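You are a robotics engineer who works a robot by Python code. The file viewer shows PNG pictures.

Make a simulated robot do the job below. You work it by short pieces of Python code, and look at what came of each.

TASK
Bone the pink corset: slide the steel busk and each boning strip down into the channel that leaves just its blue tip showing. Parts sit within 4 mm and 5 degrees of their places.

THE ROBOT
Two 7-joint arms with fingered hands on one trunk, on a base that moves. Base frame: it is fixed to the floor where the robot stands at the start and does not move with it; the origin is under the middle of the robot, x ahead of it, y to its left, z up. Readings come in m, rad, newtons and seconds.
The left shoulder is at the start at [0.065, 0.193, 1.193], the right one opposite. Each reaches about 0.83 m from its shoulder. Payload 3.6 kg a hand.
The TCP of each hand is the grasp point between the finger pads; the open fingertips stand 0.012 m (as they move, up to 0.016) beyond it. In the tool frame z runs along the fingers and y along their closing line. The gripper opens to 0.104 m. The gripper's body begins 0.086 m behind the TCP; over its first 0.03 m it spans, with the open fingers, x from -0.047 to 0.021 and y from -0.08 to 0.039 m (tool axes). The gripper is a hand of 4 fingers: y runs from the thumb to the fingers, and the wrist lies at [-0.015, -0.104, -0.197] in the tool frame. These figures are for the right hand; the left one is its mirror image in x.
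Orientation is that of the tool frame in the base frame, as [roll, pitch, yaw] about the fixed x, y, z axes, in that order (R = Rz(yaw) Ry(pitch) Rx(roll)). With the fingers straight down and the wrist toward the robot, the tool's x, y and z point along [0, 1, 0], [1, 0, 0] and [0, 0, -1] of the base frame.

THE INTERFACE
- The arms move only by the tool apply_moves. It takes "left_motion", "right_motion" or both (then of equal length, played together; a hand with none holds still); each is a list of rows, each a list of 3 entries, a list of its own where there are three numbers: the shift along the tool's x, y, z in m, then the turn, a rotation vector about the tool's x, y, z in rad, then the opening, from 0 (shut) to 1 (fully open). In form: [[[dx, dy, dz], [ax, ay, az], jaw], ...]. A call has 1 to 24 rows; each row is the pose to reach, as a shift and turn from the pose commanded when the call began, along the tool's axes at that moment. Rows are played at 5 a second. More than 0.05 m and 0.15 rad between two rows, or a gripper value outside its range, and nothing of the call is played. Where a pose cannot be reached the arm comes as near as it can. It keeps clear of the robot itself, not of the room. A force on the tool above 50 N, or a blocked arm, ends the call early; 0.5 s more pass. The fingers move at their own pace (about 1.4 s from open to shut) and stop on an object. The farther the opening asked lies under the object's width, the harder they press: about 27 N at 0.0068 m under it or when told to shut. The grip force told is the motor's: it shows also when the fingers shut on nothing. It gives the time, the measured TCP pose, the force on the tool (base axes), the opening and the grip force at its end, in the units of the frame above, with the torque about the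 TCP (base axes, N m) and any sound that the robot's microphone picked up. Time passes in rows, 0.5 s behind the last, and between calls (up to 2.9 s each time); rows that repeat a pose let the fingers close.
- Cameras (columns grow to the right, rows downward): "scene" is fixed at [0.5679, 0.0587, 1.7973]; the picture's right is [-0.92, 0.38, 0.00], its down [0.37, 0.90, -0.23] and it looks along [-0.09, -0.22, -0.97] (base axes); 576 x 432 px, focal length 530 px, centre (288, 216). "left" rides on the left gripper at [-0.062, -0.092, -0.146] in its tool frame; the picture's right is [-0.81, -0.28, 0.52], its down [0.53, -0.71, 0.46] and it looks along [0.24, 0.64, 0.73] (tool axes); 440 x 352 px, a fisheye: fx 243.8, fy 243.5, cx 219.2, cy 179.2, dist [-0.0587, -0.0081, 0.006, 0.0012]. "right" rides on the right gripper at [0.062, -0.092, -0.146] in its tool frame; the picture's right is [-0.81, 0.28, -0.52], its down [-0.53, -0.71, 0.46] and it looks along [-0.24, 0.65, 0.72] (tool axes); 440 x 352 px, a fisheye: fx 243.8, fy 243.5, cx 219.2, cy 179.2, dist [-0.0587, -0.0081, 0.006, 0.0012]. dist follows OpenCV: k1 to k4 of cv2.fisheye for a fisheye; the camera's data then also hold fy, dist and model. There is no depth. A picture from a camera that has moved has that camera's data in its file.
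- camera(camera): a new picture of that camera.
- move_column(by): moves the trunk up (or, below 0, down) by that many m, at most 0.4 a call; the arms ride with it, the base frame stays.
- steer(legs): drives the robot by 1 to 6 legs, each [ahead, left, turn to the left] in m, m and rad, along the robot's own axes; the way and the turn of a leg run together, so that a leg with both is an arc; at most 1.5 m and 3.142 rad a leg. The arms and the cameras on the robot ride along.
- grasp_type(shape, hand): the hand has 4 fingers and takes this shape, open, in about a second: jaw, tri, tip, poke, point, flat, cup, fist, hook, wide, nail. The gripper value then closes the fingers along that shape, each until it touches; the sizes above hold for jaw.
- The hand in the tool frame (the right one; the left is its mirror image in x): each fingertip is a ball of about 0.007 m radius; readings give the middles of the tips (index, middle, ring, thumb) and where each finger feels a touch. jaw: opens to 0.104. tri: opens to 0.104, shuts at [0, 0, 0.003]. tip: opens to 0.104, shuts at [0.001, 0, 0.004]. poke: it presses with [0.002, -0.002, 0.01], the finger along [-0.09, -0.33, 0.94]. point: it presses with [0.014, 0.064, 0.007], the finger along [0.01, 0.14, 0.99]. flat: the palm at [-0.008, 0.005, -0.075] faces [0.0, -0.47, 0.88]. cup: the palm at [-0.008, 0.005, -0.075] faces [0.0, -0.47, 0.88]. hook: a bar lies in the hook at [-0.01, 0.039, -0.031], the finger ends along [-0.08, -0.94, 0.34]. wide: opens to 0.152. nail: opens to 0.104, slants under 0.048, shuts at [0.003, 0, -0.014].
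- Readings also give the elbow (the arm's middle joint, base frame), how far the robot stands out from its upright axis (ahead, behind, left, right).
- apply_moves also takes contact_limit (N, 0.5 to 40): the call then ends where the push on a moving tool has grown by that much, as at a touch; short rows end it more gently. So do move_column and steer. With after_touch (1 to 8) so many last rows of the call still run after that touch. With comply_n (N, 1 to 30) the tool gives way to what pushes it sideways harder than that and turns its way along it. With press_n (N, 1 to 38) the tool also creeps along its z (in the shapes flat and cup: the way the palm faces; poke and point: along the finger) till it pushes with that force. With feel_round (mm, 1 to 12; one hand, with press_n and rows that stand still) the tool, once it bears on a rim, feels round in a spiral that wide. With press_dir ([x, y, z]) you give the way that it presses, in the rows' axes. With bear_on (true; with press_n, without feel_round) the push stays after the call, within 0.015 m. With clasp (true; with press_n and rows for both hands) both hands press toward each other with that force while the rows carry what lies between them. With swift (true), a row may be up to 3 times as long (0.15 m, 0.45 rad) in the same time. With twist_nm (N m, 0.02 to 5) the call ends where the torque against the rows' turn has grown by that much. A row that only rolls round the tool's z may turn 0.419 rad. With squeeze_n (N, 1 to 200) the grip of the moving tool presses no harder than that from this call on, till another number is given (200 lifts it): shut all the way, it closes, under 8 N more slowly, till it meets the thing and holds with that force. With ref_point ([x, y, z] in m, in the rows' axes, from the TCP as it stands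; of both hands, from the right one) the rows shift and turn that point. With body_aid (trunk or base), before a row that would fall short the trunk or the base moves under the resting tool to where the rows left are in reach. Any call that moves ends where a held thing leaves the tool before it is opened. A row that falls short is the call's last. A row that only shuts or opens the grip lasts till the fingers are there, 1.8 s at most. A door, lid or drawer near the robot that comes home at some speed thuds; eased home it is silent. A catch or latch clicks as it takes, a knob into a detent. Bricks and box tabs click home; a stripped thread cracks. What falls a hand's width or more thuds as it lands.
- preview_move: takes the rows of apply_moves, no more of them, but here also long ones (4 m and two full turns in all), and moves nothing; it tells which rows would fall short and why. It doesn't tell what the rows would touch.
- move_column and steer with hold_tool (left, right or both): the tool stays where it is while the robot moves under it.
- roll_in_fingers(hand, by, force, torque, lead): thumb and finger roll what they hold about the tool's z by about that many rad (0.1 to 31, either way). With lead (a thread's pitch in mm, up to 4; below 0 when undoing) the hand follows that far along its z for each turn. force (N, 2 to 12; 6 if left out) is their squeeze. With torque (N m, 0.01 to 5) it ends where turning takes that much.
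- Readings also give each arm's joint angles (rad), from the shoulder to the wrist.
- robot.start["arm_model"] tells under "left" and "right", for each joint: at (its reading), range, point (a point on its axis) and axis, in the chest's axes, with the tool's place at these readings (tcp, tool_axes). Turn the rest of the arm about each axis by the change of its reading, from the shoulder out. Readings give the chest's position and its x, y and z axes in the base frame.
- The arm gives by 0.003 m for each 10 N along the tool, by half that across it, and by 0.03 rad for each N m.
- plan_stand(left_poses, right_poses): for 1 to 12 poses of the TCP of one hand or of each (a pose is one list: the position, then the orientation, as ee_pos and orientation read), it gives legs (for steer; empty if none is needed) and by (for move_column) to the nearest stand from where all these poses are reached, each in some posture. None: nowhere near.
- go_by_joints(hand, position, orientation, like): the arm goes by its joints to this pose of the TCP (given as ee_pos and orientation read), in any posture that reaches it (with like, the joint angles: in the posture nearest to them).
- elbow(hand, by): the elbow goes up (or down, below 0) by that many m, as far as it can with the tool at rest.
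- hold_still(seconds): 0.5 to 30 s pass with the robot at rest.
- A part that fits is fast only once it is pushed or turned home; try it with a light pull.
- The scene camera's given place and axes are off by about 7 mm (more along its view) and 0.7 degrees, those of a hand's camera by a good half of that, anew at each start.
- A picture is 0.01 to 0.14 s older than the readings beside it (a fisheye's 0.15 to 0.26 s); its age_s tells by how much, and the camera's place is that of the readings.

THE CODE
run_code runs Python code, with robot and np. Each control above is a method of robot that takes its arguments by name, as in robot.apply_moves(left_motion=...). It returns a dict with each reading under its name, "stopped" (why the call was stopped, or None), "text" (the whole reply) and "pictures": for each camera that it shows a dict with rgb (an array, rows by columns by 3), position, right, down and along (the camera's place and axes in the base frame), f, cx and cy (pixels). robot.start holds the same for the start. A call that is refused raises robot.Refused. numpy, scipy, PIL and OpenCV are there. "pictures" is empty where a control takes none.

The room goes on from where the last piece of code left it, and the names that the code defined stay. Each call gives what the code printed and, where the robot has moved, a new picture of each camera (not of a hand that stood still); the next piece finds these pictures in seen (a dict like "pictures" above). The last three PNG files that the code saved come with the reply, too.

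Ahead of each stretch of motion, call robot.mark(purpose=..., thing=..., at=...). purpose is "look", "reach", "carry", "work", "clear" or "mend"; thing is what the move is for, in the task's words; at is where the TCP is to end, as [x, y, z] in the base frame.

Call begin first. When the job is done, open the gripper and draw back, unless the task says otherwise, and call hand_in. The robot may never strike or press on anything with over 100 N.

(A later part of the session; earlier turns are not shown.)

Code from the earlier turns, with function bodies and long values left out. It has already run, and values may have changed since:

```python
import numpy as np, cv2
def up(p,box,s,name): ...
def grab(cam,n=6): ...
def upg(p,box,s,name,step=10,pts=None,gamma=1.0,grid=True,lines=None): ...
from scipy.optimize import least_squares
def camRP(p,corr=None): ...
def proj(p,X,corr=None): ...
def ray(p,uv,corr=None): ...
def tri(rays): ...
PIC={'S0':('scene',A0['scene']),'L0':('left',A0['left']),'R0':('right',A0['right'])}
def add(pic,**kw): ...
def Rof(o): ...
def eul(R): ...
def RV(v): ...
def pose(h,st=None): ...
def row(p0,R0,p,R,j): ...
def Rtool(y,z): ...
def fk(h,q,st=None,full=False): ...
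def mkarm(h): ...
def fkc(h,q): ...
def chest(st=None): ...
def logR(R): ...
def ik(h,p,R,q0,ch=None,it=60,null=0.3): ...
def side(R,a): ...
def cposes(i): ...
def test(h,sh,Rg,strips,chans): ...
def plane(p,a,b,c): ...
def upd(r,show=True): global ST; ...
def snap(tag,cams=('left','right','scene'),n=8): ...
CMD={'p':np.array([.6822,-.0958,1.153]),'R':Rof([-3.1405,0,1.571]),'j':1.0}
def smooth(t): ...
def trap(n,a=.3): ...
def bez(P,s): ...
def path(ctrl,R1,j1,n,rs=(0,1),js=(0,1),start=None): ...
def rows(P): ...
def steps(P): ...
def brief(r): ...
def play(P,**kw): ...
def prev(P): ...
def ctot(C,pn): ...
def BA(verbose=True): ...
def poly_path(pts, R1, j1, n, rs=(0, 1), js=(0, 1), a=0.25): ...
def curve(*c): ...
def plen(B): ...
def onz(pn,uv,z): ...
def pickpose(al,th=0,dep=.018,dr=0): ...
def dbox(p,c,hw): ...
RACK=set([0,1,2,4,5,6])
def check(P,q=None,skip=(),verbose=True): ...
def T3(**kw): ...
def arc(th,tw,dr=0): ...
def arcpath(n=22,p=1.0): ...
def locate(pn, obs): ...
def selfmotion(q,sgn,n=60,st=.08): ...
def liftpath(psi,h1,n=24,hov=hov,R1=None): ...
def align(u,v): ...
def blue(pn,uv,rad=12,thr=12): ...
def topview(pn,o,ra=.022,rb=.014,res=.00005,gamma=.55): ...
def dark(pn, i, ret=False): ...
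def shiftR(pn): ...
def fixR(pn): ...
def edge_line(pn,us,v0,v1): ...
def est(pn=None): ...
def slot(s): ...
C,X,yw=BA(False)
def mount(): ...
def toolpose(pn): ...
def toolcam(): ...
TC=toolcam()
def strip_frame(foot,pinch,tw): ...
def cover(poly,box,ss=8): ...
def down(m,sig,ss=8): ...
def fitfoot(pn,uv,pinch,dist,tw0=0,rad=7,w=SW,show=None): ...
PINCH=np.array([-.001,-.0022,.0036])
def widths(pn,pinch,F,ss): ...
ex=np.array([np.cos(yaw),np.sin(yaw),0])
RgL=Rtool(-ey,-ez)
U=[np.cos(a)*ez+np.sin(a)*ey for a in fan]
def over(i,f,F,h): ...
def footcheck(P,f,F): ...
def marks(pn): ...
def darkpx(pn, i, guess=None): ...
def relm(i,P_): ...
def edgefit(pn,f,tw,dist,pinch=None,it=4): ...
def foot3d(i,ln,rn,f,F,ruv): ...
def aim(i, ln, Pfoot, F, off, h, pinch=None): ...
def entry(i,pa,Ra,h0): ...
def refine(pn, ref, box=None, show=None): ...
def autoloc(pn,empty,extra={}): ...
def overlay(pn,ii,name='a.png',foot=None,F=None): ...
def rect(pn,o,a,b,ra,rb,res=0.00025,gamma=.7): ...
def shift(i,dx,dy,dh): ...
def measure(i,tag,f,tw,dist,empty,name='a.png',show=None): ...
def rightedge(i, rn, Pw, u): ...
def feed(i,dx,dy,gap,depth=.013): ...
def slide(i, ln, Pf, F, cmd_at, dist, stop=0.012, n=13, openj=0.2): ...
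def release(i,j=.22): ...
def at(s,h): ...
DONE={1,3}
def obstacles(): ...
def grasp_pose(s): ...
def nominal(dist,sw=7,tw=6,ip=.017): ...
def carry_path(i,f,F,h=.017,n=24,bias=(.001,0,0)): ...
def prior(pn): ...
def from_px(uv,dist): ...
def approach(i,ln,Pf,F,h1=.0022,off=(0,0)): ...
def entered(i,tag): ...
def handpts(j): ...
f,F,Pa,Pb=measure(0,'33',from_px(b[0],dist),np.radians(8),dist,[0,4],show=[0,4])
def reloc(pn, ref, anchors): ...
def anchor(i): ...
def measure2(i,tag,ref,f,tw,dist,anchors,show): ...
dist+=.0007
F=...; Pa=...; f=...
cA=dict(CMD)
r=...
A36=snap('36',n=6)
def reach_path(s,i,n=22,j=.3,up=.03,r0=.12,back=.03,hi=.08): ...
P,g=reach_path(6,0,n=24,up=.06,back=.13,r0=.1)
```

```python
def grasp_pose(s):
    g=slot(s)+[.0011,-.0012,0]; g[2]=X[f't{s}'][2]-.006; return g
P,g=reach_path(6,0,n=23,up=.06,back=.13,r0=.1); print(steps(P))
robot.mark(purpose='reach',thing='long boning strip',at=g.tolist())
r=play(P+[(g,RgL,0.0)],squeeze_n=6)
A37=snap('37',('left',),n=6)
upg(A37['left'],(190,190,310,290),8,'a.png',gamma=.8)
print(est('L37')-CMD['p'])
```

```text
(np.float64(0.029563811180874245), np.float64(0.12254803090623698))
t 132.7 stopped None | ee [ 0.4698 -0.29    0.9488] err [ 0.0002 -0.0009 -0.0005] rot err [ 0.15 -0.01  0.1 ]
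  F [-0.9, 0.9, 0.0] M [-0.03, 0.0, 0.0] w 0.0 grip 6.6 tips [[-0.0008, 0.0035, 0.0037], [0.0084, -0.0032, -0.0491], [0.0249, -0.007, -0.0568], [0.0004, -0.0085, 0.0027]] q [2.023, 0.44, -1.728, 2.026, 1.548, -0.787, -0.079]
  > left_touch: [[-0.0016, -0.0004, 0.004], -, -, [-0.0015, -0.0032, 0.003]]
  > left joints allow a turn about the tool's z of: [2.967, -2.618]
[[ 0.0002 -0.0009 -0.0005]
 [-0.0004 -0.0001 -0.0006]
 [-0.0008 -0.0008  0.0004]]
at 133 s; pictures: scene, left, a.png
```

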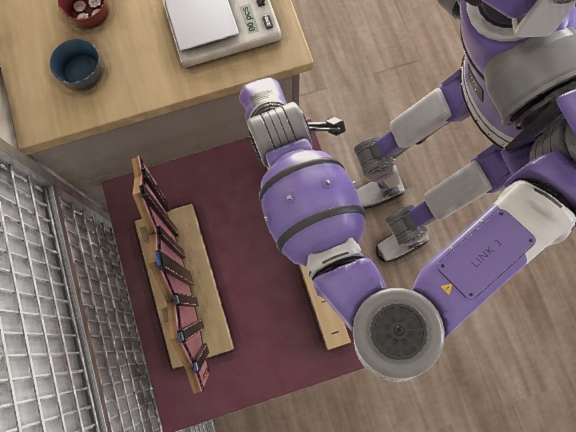

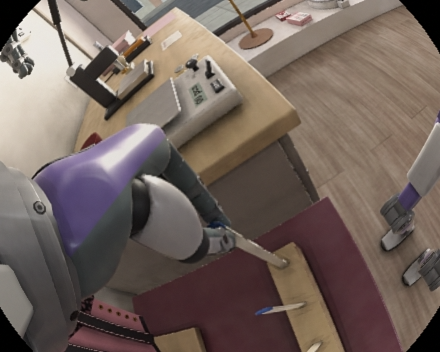

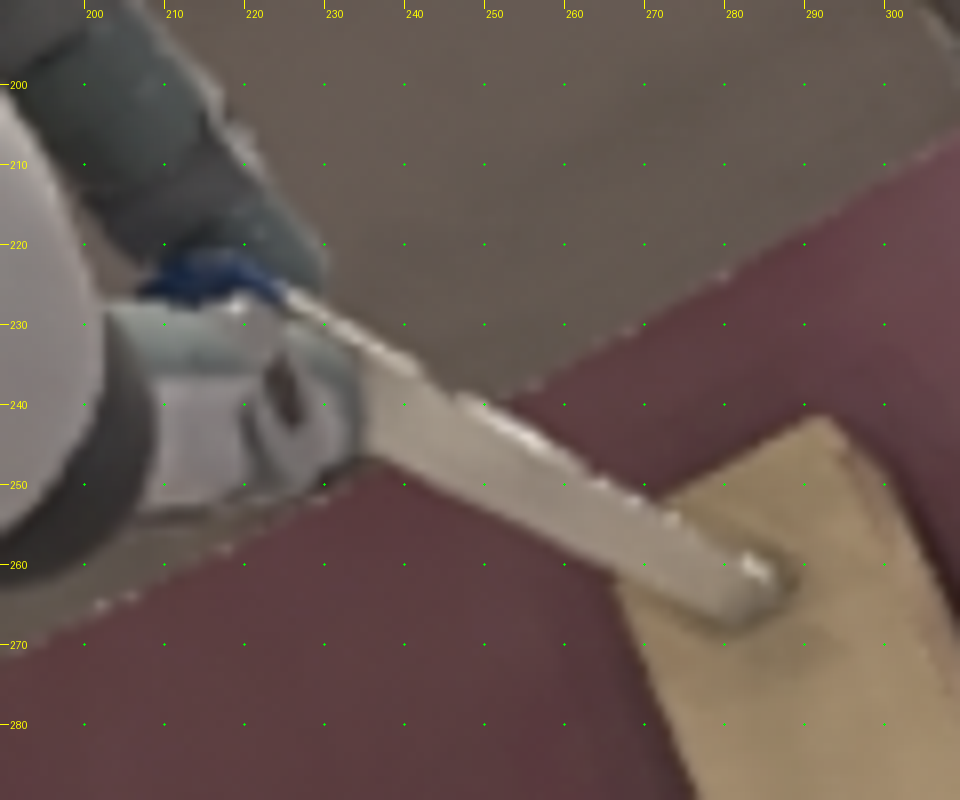

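```python
def rightclear(P):
    pr,Rr=pose('right'); H,rad=handpts(1.); H=H*[-1,1,1]; H=np.vstack([H,[[-.02,.06,0],[-.025,.065,-.03]]]); rad=np.r_[rad,.01,.012]; Wr=pr+H@Rr.T; best=9
    for p,R,j in P:
        Hl,rl=handpts(j); Wl=p+Hl@R.T; best=min(best,(np.linalg.norm(Wl[:,None]-Wr[None],axis=2)-rl[:,None]-rad[None]).min())
    print('to right hand',round(best,3))
RACK.discard(6); dist=.9490-.0036-.752-.006
f,F=nominal(dist,sw=5.5,tw=7,ip=.008); P,hov=carry_path(5,f,F,h=.016,n=24); prev(P); check(P); footcheck(P[7:],f,F); rightclear(P)
```

```text
(np.float64(0.02458360630361587), np.float64(0.12646229941951903)) every row is in reach
left fingertips at the last pose, as now bent (base frame): [[0.709, -0.267, 1.211], [0.696, -0.262, 1.264], [0.69, -0.247, 1.273], [0.696, -0.265, 1.211]]
margin 0.39 err 0.0 q [ 2.48  0.04 -1.54  1.2   1.24 -1.58  1.12] [('s5', (0.05, 0, 9)), ('bench', (0.088, 0, 4)), ('fence', (0.099, 23, 5)), ('s4', (0.118, 0, 10)), ('rack', (0.154, 0, 0))]
strip clearance (np.float64(0.0171), 'cor-0.115', 16)
to right hand 0.098
at 133 s; pictures: scene
```

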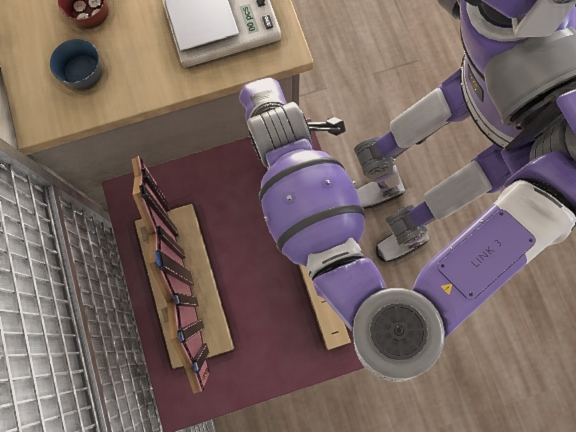

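```python
robot.mark(purpose='carry',thing='long boning strip',at=hov.tolist())
r=play(P)
A38=snap('38',('left','right'),n=10); prior('L38')
upg(A38['left'],(160,200,380,340),6,'c.png',gamma=.6,pts=marks('L38'))
b=blue('L38',proj(TC,f)[0],rad=12,thr=5); print(b,proj(TC,f))
f,F,Pa,Pb=measure(5,'38',from_px(b[0],dist),np.radians(7),dist,[4,6],show=[5,4,6,3]); print(rightedge(5,'R38',Pa,U[5]))
```

```text
t 138.0 stopped None | ee [ 0.7036 -0.2653  1.214 ] err [-0.0014  0.0004 -0.0013] rot err [ 0.06  0.01 -0.  ]
  F [-0.3, 0.8, -0.1] M [-0.04, 0.02, -0.01] w 0.0 grip 6.0 tips [[-0.0013, 0.0026, 0.0039], [0.0084, -0.0021, -0.0601], [0.0252, -0.0041, -0.0664], [-0.001, -0.0093, 0.0027]] q [2.609, 0.033, -1.765, 1.21, 1.44, -1.429, 1.164]
  > left_touch: [[-0.0026, -0.0007, 0.0044], -, -, [-0.0016, -0.0032, 0.0034]]
  > left joints allow a turn about the tool's z of: [1.571, -0.873]
(array([294.756 , 277.1988]), array([-0.9726,  0.2324]), array([2.2812, 4.7584]), np.float32(232.39996)) [[293.73   277.8556]]
L38 [ 0.0003 -0.0006  0.0002  0.0011  0.0003 -0.0007] [[0.25, -0.09], [0.14, -0.13]]
in hand [-0.0012 -0.019   0.1902] twist 9.5 width 0.0135
by length [ 0.0022 -0.0016  0.0203] with right cam [ 0.0019 -0.0019  0.0214] resid px [-0.0069 -0.0155]
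axis [-0.0086  0.0071  0.9999] width [ 0.0011  1.     -0.0071] true-CMD [-0.0004 -0.0002 -0.0018]
0.0008972440793550618
at 138 s; pictures: scene, left, c.png, a.png, b.png
```

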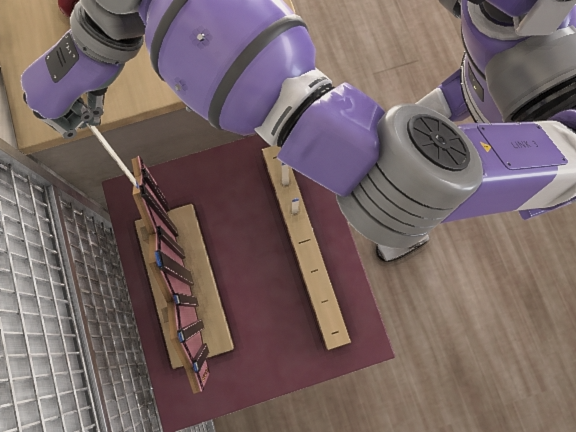

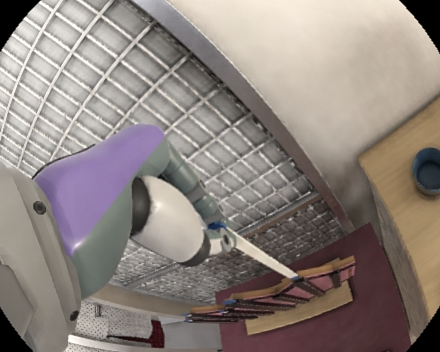

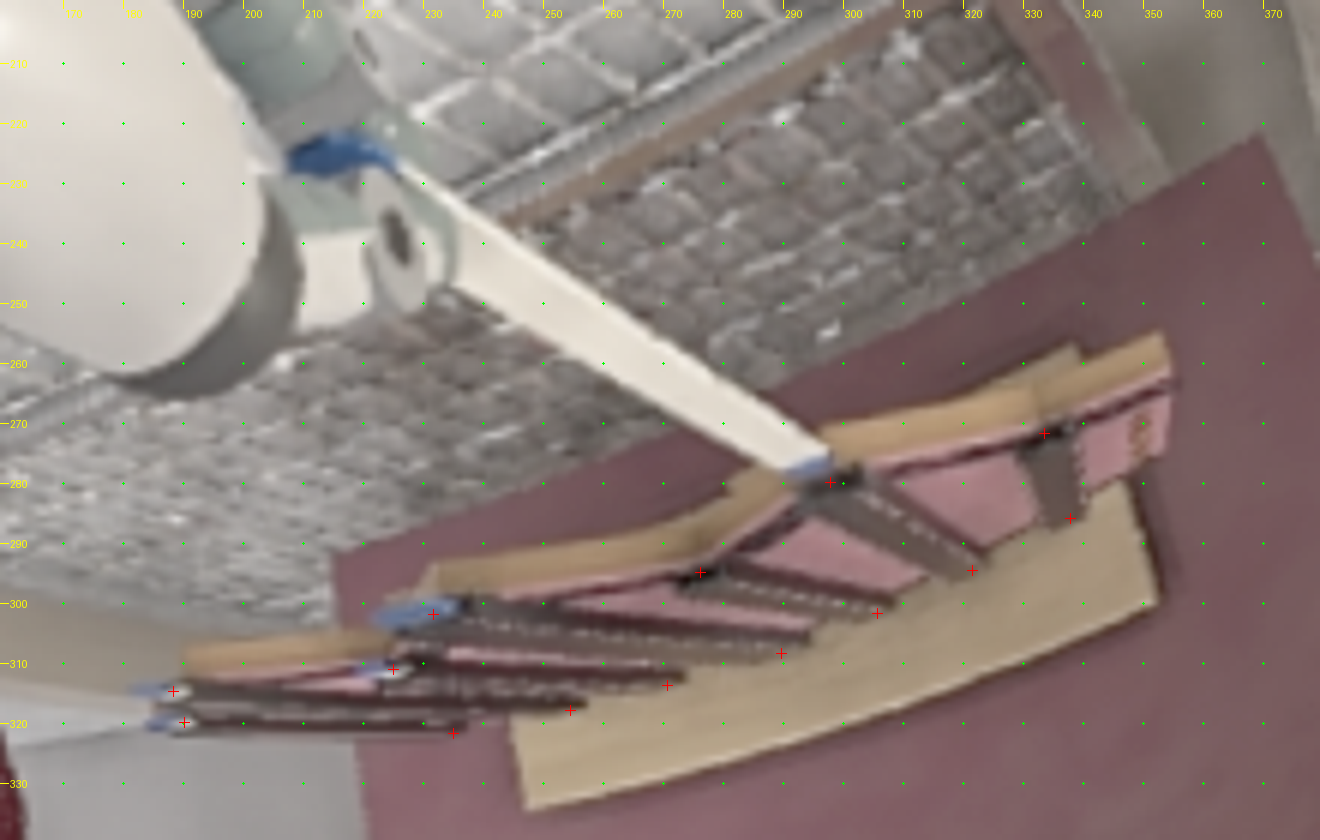

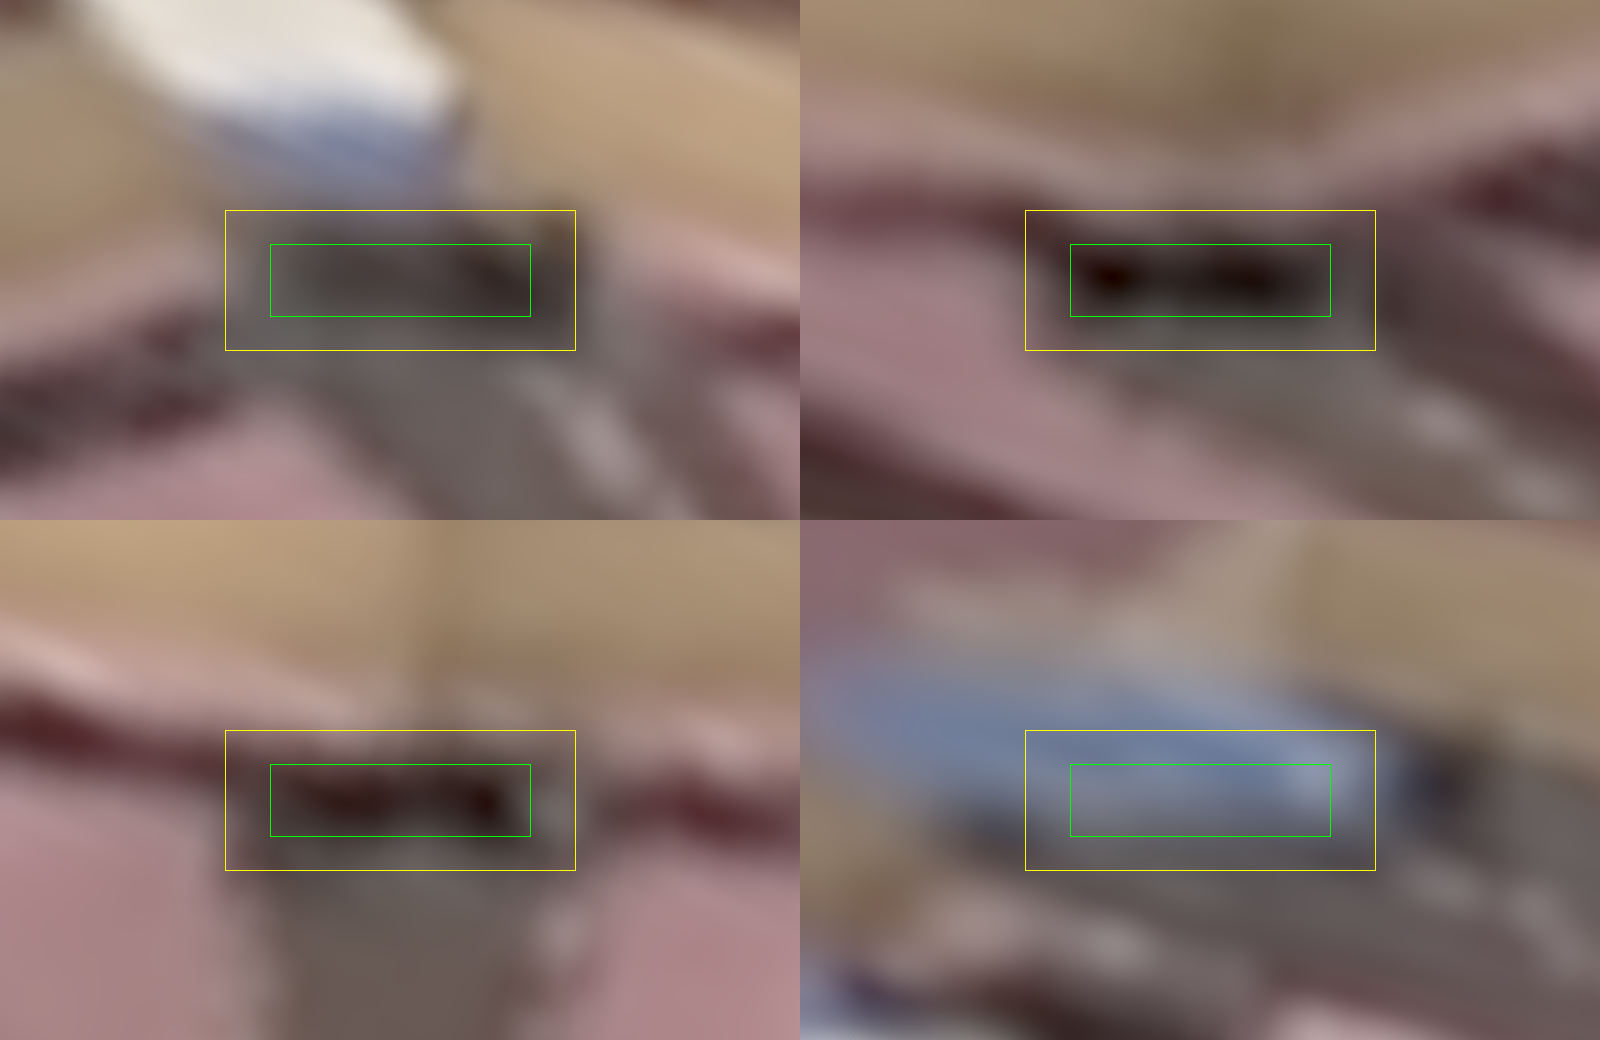

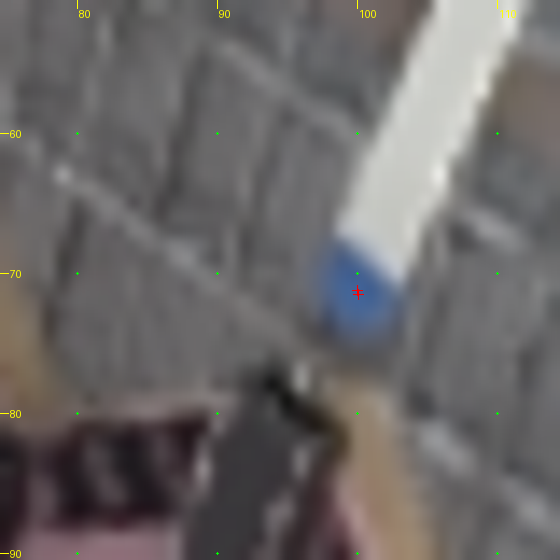

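```python
F=strip_frame(f,PINCH,np.radians(8)); dist-=.001
P,f=approach(5,'L38',Pb,F,h1=.0025,off=(-.0003,-.0006))
robot.mark(purpose='carry',thing='long boning strip',at=P[-1][0].tolist())
r=play(P)
A39=snap('39',('left','right'),n=10); prior('L39')
f,F,Pa,Pb=measure(5,'39',f,np.radians(8),dist,[4,6],show=[5,4,6,3]); print(rightedge(5,'R39',Pa,U[5]))
```

```text
lateral [0.0009 0.0003 0.    ] h0 0.0154 turn [0.48 0.27 1.1 ]
t 139.7 stopped None | ee [ 0.7036 -0.2648  1.2006] err [-0.0006 -0.0004 -0.0019] rot err [ 0.17 -0.02 -0.11]
  F [-0.1, -0.5, -0.2] M [0.04, 0.04, 0.0] w 0.0 grip 6.0 tips [[-0.0013, 0.0026, 0.0039], [0.0084, -0.0021, -0.0601], [0.0252, -0.0041, -0.0664], [-0.001, -0.0093, 0.0027]] q [2.594, 0.03, -1.777, 1.227, 1.422, -1.438, 1.197]
  > left_touch: [[-0.0018, -0.0013, 0.0045], -, -, [-0.0021, -0.0031, 0.0032]]
  > left joints allow a turn about the tool's z of: [1.571, -0.698]
L39 [ 0.0006 -0.0001 -0.0002 -0.0001  0.0009 -0.0007] [[0.36, -0.06], [0.14, -0.11]]
in hand [-0.0017 -0.0193  0.1892] twist 8.0 width 0.0135
by length [-0.     -0.0005  0.0083] with right cam [ 0.0003 -0.0003  0.0072] resid px [0.2669 0.1529]
axis [ 0.0007 -0.0007  1.    ] width [-0.0001  1.      0.0007] true-CMD [ 0.     -0.0002 -0.0018]
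-0.0007098333761269907
at 140 s; pictures: scene, left, a.png, b.png
```

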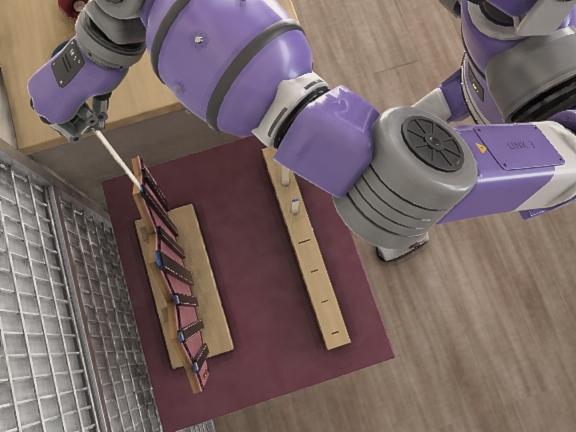

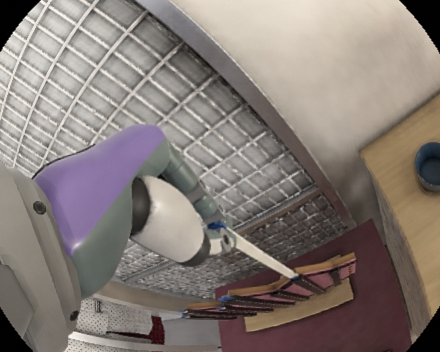

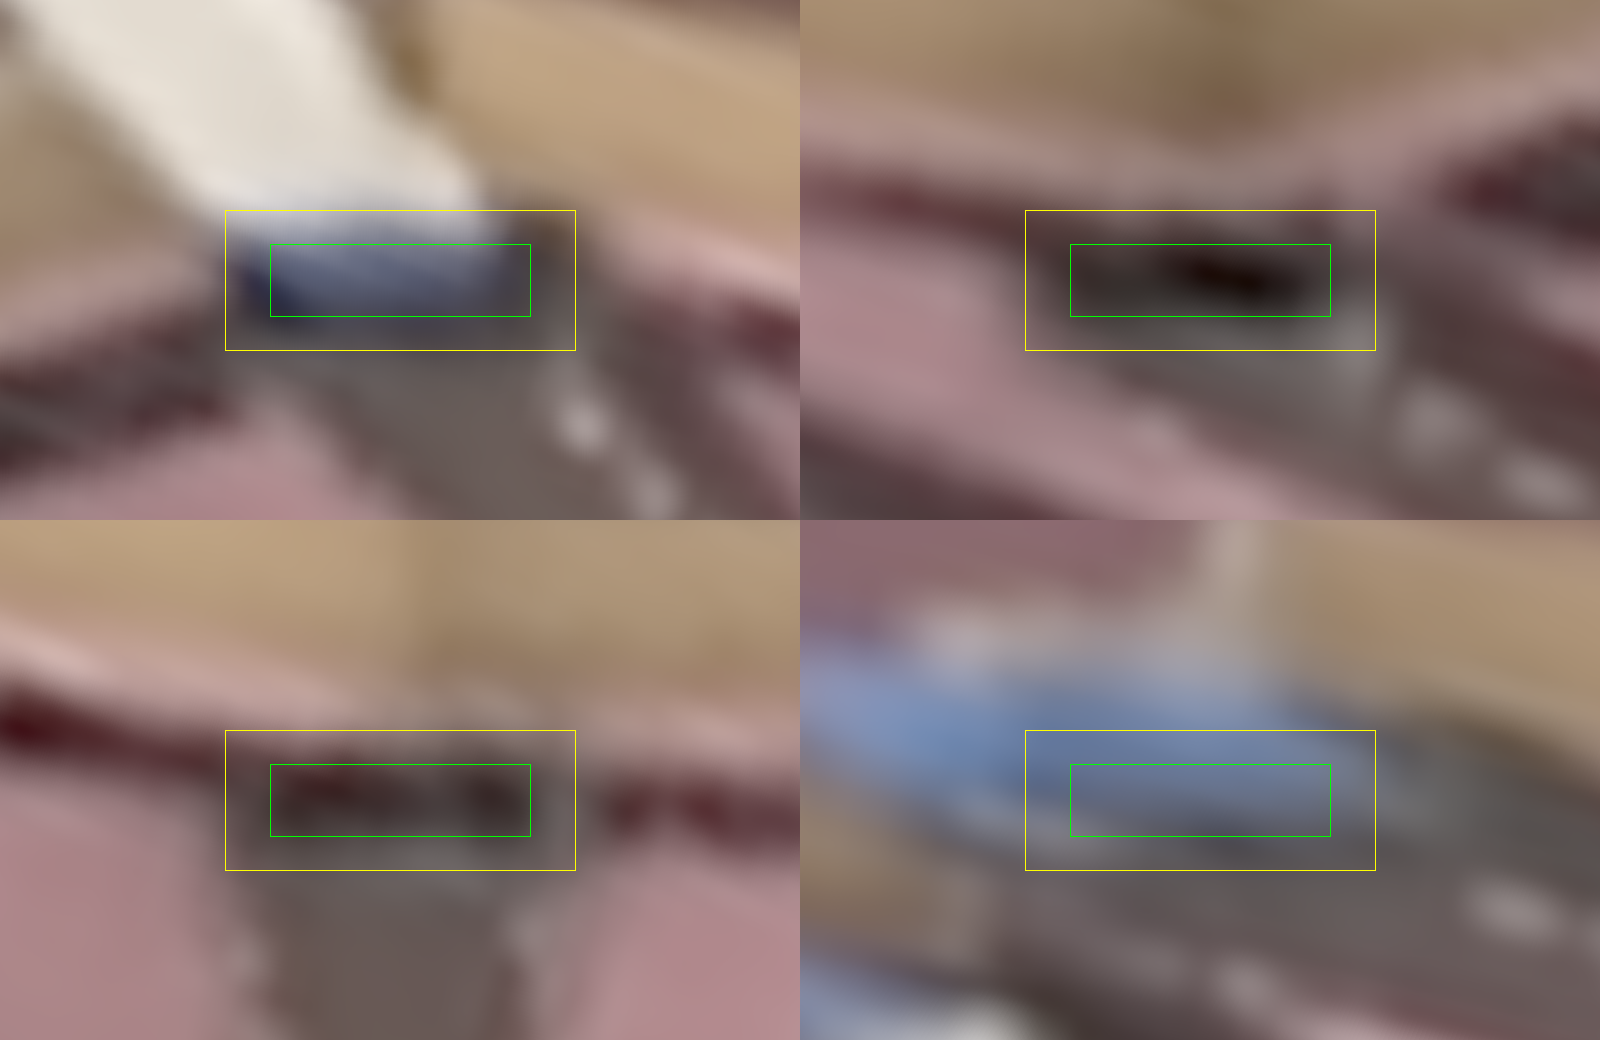

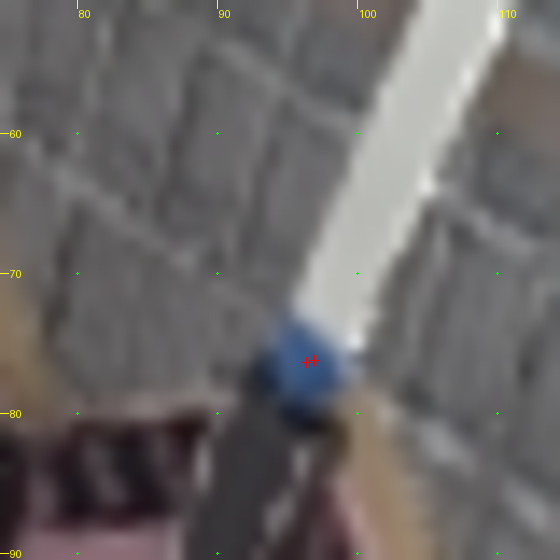

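```python
cA=dict(CMD)
P=feed(5,-.0002,0,.002)
robot.mark(purpose='work',thing='long boning strip',at=P[-1][0].tolist())
r=play(P,contact_limit=2.5)
A40=snap('40',('left','right'),n=6); entered(5,'40')
```

```text
t 141.5 stopped None | ee [ 0.7043 -0.2616  1.1875] err [ 0.0001  0.001  -0.0001] rot err [ 0.17 -0.02 -0.11]
  F [0.2, -0.1, -0.3] M [-0.02, 0.02, -0.03] w 0.0 grip 5.7 tips [[-0.0013, 0.0026, 0.0039], [0.0084, -0.0021, -0.0601], [0.0252, -0.0041, -0.0664], [-0.001, -0.0093, 0.0027]] q [2.574, 0.045, -1.785, 1.265, 1.403, -1.426, 1.227]
  > left_touch: [[-0.0024, -0.0013, 0.0042], -, -, [-0.0015, -0.003, 0.0033]]
  > left joints allow a turn about the tool's z of: [1.745, -0.873]
at 142 s; pictures: scene, left, t.png
```

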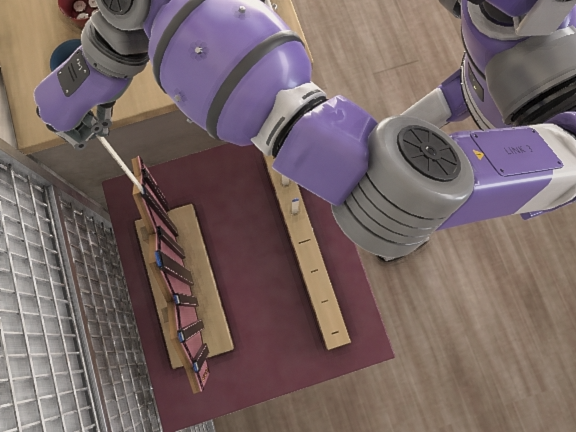

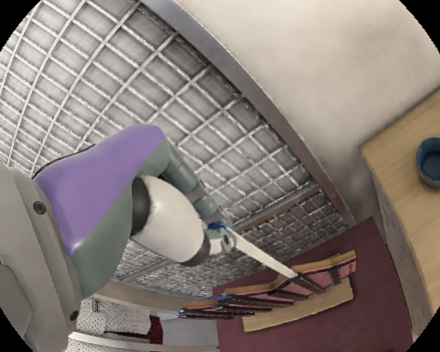

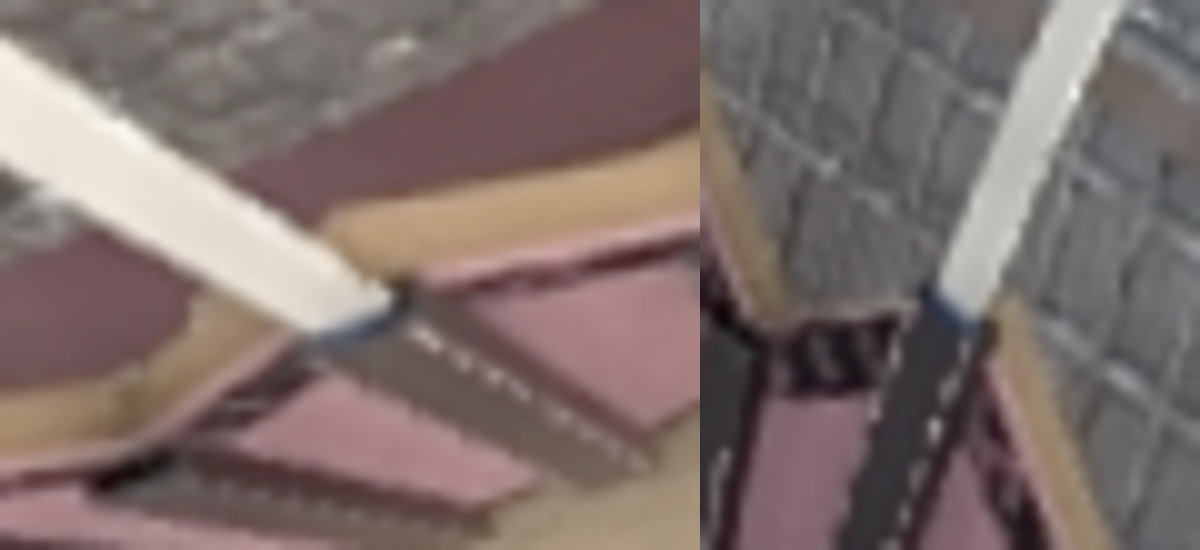

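```python
P=slide(5,'L39',Pa,F,(cA['p'],cA['R']),dist,stop=.013,n=13); check(P+[(P[-1][0],P[-1][1],.22)]); rightclear(P)
robot.mark(purpose='work',thing='long boning strip',at=P[-1][0].tolist())
r=play(P)
if r['stopped'] is None:
    P=release(5); robot.mark(purpose='clear',thing='long boning strip',at=P[-1][0].tolist()); r=play(P)
A41=snap('41',n=6); DONE.add(5)
upg(A41['left'],(110,170,380,330),5,'a.png',gamma=.7)
upg(A41['right'],(15,20,135,130),8,'b.png',gamma=.7)
P,g=reach_path(5,5,n=21,up=.025,back=.04,r0=.06,hi=.07); prev(P); check(P); rightclear(P); print(g)
```

```text
lateral [-0.0001 -0.0006 -0.0001] turn 0.1 travel 0.16674836488724332
margin 0.45 err 0.0 q [ 2.14  0.17 -1.69  1.51  0.93 -1.47  1.42] [('corset', (0.009, 12, 9)), ('tip3', (0.079, 12, 12)), ('fence', (0.099, 0, 5)), ('tip2', (0.158, 12, 12)), ('bench', (0.189, 13, 9))]
to right hand 0.121
t 144.6 stopped None | ee [ 0.7056 -0.2425  1.0227] err [-0.0003 -0.0004  0.0006] rot err [ 0.22  0.02 -0.1 ]
  F [0.3, -0.1, 0.6] M [-0.01, -0.01, 0.0] w 0.0 grip 6.1 tips [[-0.0013, 0.0026, 0.0039], [0.0084, -0.0021, -0.0601], [0.0252, -0.0041, -0.0664], [-0.001, -0.0093, 0.0027]] q [2.365, 0.101, -1.993, 1.503, 1.157, -1.248, 1.546]
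  > left_touch: [[-0.0026, -0.0014, 0.0043], -, -, [-0.0022, -0.0039, 0.0027]]
  > left joints allow a turn about the tool's z of: [2.094, -1.222]
t 146.8 stopped None | ee [ 0.7064 -0.2445  1.0408] err [ 0.0007 -0.0001 -0.0011] rot err [ 0.22  0.02 -0.1 ]
  F [-0.4, -0.2, -1.3] M [0.03, 0.02, -0.01] w 0.0225 grip 0.1 tips [[0.0, 0.0186, 0.0046], [0.0086, -0.0043, -0.0472], [0.025, -0.0063, -0.0562], [-0.0006, -0.0199, 0.0035]] q [2.391, 0.101, -1.962, 1.492, 1.187, -1.272, 1.511]
  > left joints allow a turn about the tool's z of: [2.094, -1.047]
(np.float64(0.020508541984198207), np.float64(0.13314773261250998)) every row is in reach
left fingertips at the last pose, as now bent (base frame): [[0.472, -0.248, 0.909], [0.483, -0.226, 0.96], [0.499, -0.224, 0.969], [0.475, -0.209, 0.91]]
margin 0.3 err 0.0 q [ 1.67  0.64 -1.47  2.07  1.45 -0.99 -0.28] [('s5', (0.01, 18, 9)), ('tip5', (0.018, 0, 9)), ('corset', (0.031, 0, 9)), ('s4', (0.034, 20, 9)), ('tip3', (0.091, 0, 13))]
to right hand 0.123
[ 0.4745 -0.2289  0.9137]
at 147 s; pictures: scene, left, a.png, b.png
```

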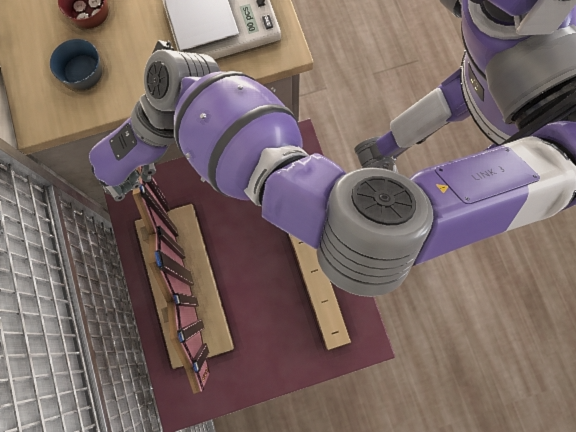

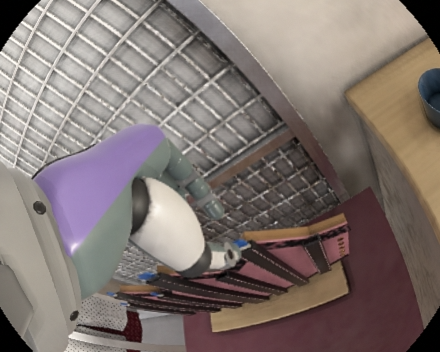

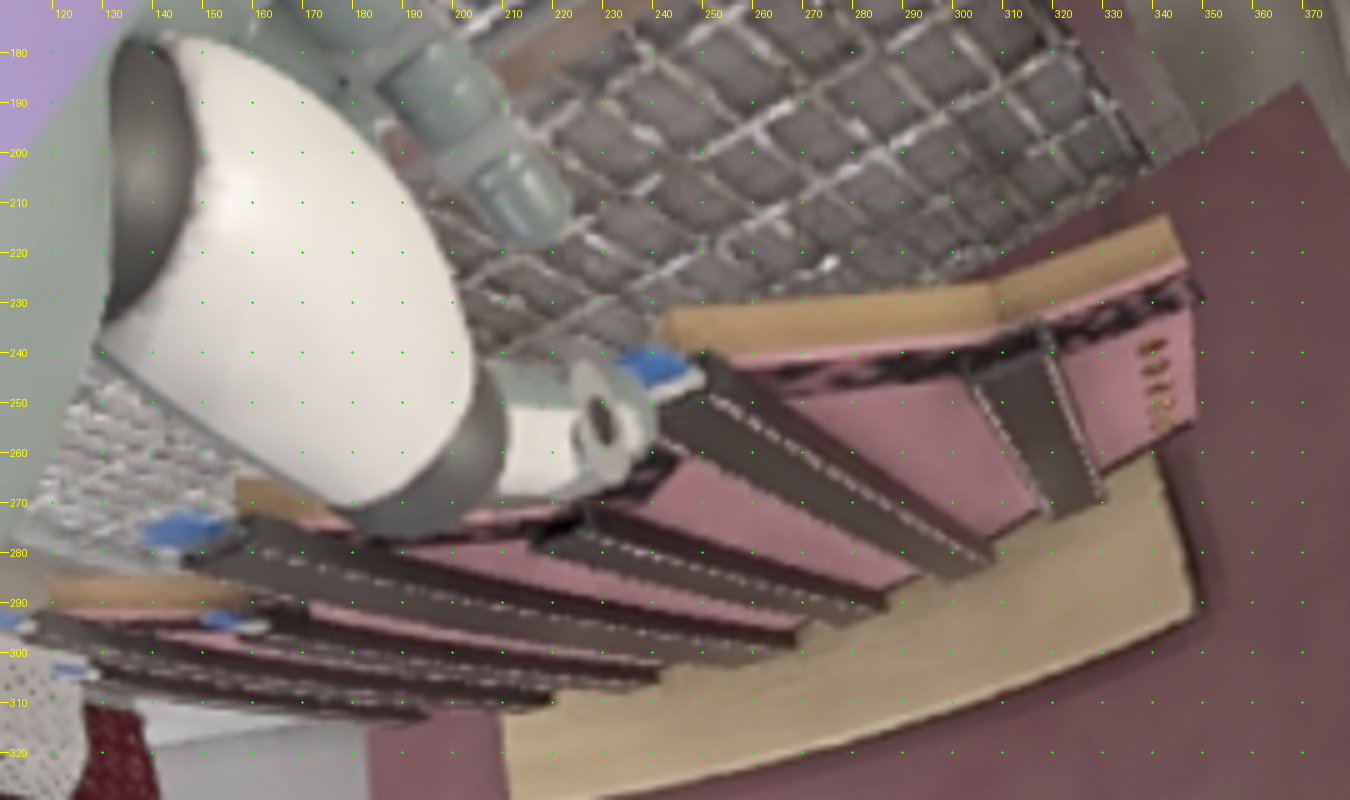

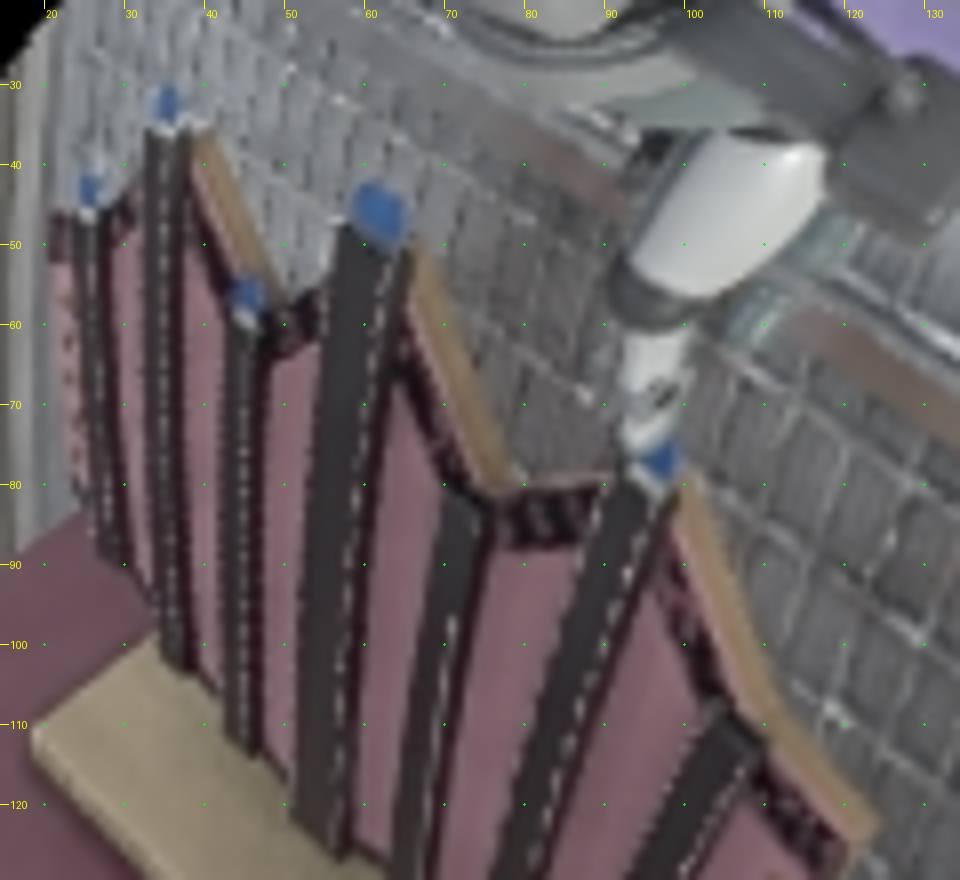

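```python
print(g, len(P))
robot.mark(purpose='reach',thing='medium boning strip',at=g.tolist())
r=play(P+[(g,RgL,0.0)],squeeze_n=6)
print(r['text'])
A=snap('42',('left',),n=6)
upg(A['left'],(190,190,310,290),8,'a.png')
```

```text
[ 0.4745 -0.2289  0.9137] 21
t 152.9 stopped None | ee [ 0.474  -0.2295  0.9126] err [-0.0005 -0.0006 -0.0011] rot err [-0.1  -0.11  0.04]
  F [0.9, 0.6, -0.3] M [0.01, 0.01, 0.0] w 0.0 grip 6.4 tips [[-0.002, 0.0033, 0.0031], [0.0083, -0.0039, -0.0489], [0.0252, -0.0072, -0.0567], [0.0, -0.0071, 0.004]] q [2.135, 0.574, -2.004, 2.075, 1.646, -0.565, -0.267]
  > left_touch: [[-0.0009, -0.0013, 0.0033], -, -, [-0.0004, -0.0011, 0.003]]
  > left joints allow a turn about the tool's z of: [3.142, 0.0]
time: 152.9
left_ee_pos: [0.474, -0.2295, 0.9126]
left_orientation: [3.14, -0.002, -0.078]
left_wrist_force: [0.9, 0.6, -0.3]
left_moment: [0.01, 0.01, 0.0]
left_width: 0.0
left_grip_force: 6.4
left_shape: tip
left_fingertips: [[-0.002, 0.0033, 0.0031], [0.0083, -0.0039, -0.0489], [0.0252, -0.0072, -0.0567], [0.0, -0.0071, 0.004]]
left_touch: [[-0.0009, -0.0013, 0.0033], -, -, [-0.0004, -0.0011, 0.003]]
left_joint angles: [2.135, 0.574, -2.004, 2.075, 1.646, -0.565, -0.267]
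left_elbow: [0.4478, 0.1398, 1.2165]
right_ee_pos: [0.4979, -0.4909, 1.1484]
right_orientation: [-3.14, -0.001, 1.571]
right_wrist_force: [0.1, 0.5, 0.2]
right_moment: [0.0, -0.02, 0.0]
right_width: 0.1038
right_grip_force: 0.1
right_shape: jaw
right_fingertips: [[0.0057, 0.0571, 0.0042], [-0.011, 0.059, 0.0045], [-0.0279, 0.0593, 0.0002], [-0.0004, -0.0588, 0.002]]
right_joint angles: [1.384, 1.292, -0.216, 2.342, -1.709, 1.815, -2.318]
right_elbow: [0.2633, -0.6916, 1.166]
left joints allow a turn about the tool's z of: [3.142, 0.0]
trunk travel left (down, up): [-0.427, 0.109]
robot x, y, heading: [0.1111, -0.201, -0.002]
stands out: [0.465, 0.26, 0.41, 0.566]
chest position: [0.1545, -0.2013, 1.2058]
chest axes: [[0.9017, 0.0012, -0.4324], [-0.0014, 1.0, 0.0], [0.4324, 0.0006, 0.9017]]
at 153 s; pictures: scene, left, a.png
```

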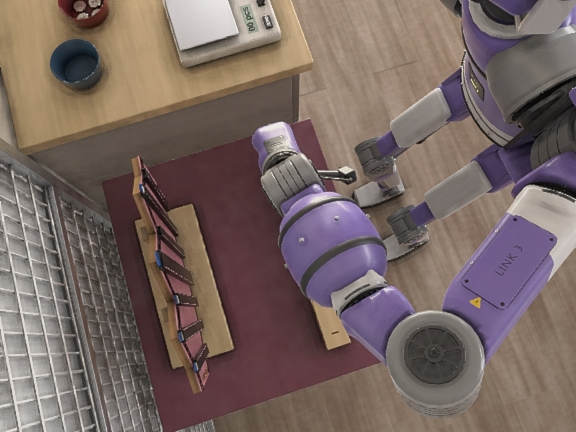

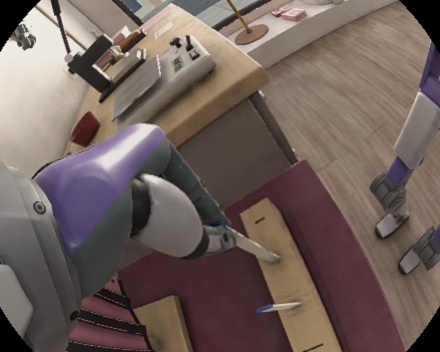

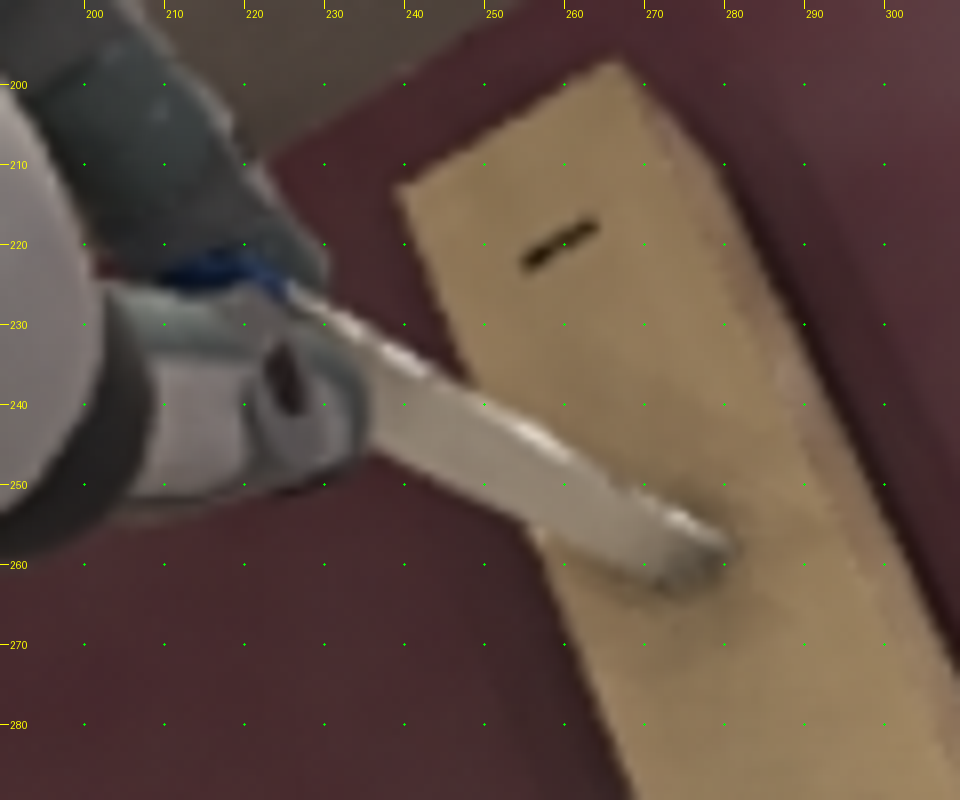

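```python
RACK.discard(5); dist=g[2]-.0003-.0036-.752-.0065; print(dist)
i=4
f,F=nominal(dist,sw=5.5,tw=8,ip=.004)
P,hov=carry_path(i,f,F,h=.016,n=23)
print(hov)
prev(P); check(P); footcheck(P[7:],f,F); rightclear(P)
for p in P: print(np.round(p[0],4))
```

```text
0.15134606485381513
[ 0.7108 -0.1903  1.1388]
(np.float64(0.02403945402305274), np.float64(0.13487018920090943)) every row is in reach
left fingertips at the last pose, as now bent (base frame): [[0.714, -0.192, 1.134], [0.7, -0.184, 1.187], [0.696, -0.169, 1.195], [0.702, -0.19, 1.134]]
margin 0.29 err 0.0 q [ 2.32  0.34 -1.57  1.55  1.12 -1.49  1.26] [('s4', (0.05, 0, 10)), ('fence', (0.099, 22, 5)), ('tip3', (0.11, 22, 9)), ('tip5', (0.117, 22, 9)), ('rack', (0.118, 0, 0))]
strip clearance (np.float64(0.0092), 'cor-0.045', 15)
to right hand 0.17
[ 0.4745 -0.2289  0.9155]
[ 0.4745 -0.2289  0.9207]
[ 0.4745 -0.2289  0.9294]
[ 0.4745 -0.2289  0.9416]
[ 0.4745 -0.2289  0.9573]
[ 0.4752 -0.2288  0.9765]
[ 0.4792 -0.2277  0.9987]
[ 0.4872 -0.2257  1.0212]
[ 0.4985 -0.223   1.0423]
[ 0.5124 -0.2198  1.0616]
[ 0.5284 -0.2162  1.0791]
[ 0.5462 -0.2124  1.0949]
[ 0.5653 -0.2086  1.1089]
[ 0.5857 -0.2048  1.1211]
[ 0.6071 -0.201   1.1315]
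[ 0.6294 -0.1976  1.1397]
[ 0.6511 -0.1946  1.1453]
[ 0.67   -0.1925  1.1479]
[ 0.6856 -0.1912  1.1481]
[ 0.6976 -0.1905  1.1464]
[ 0.7058 -0.1903  1.1435]
[ 0.7099 -0.1903  1.1403]
[ 0.7108 -0.1903  1.1388]
at 153 s; pictures: scene
```

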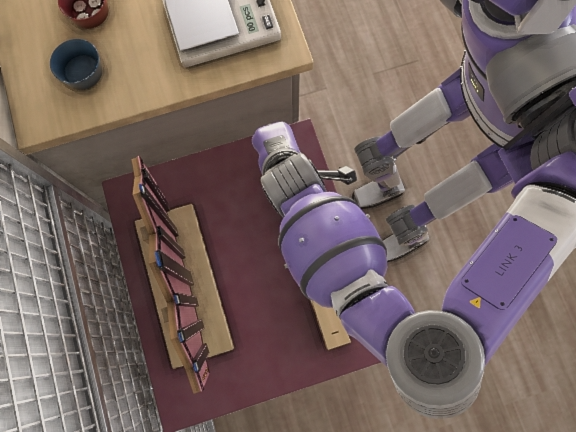

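```python
robot.mark(purpose='carry',thing='medium boning strip',at=hov.tolist())
r=play(P)
A=snap('43',('left','right'),n=10); prior('L43')
b=blue('L43',proj(TC,f)[0],rad=12,thr=5); print(b, proj(TC,f)[0])
import inspect
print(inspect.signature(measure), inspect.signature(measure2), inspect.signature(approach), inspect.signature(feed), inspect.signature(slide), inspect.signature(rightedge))
```

```text
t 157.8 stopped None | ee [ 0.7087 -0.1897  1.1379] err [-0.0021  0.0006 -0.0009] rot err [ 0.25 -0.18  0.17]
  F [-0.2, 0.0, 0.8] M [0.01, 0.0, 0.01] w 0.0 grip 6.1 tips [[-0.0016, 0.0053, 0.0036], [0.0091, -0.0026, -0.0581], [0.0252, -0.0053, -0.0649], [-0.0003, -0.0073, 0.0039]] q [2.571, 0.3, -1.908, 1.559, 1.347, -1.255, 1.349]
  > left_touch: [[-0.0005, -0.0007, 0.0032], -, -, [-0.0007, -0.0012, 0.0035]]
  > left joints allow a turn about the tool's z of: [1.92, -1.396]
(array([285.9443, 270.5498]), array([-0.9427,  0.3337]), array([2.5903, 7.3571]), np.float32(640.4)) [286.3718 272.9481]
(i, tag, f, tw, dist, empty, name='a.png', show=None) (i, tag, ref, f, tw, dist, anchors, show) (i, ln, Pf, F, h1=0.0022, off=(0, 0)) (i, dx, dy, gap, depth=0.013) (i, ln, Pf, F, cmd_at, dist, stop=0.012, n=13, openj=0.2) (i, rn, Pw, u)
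at 158 s; pictures: scene, left
```

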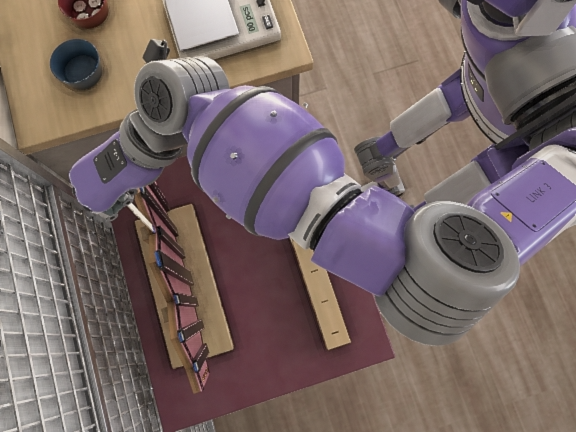

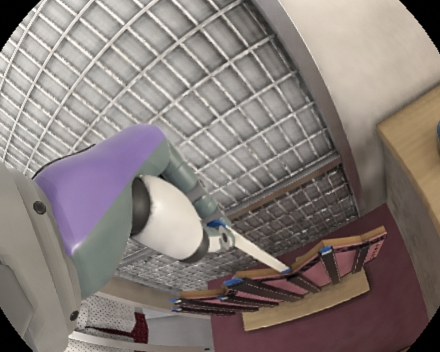

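```python
f,F,Pa,Pb=measure(4,'43',from_px(b[0],dist),np.radians(8),dist,[4,6],show=[4,6]); rightedge(4,'R43',Pa,U[4])
```

```text
L43 [ 0.0003 -0.0006  0.0003  0.001   0.0003 -0.0005] [[0.49, -0.24], [-0.16, 0.08]]
in hand [-0.001  -0.0124  0.1546] twist 6.3 width 0.0139
by length [0.0048 0.0006 0.0214] with right cam [0.0047 0.0005 0.0215] resid px [ 0.0295 -0.0049]
axis [-0.0326 -0.0037  0.9995] width [-0.0012  1.      0.0037] true-CMD [-0.0012  0.     -0.0007]
at 158 s; pictures: a.png, b.png
```

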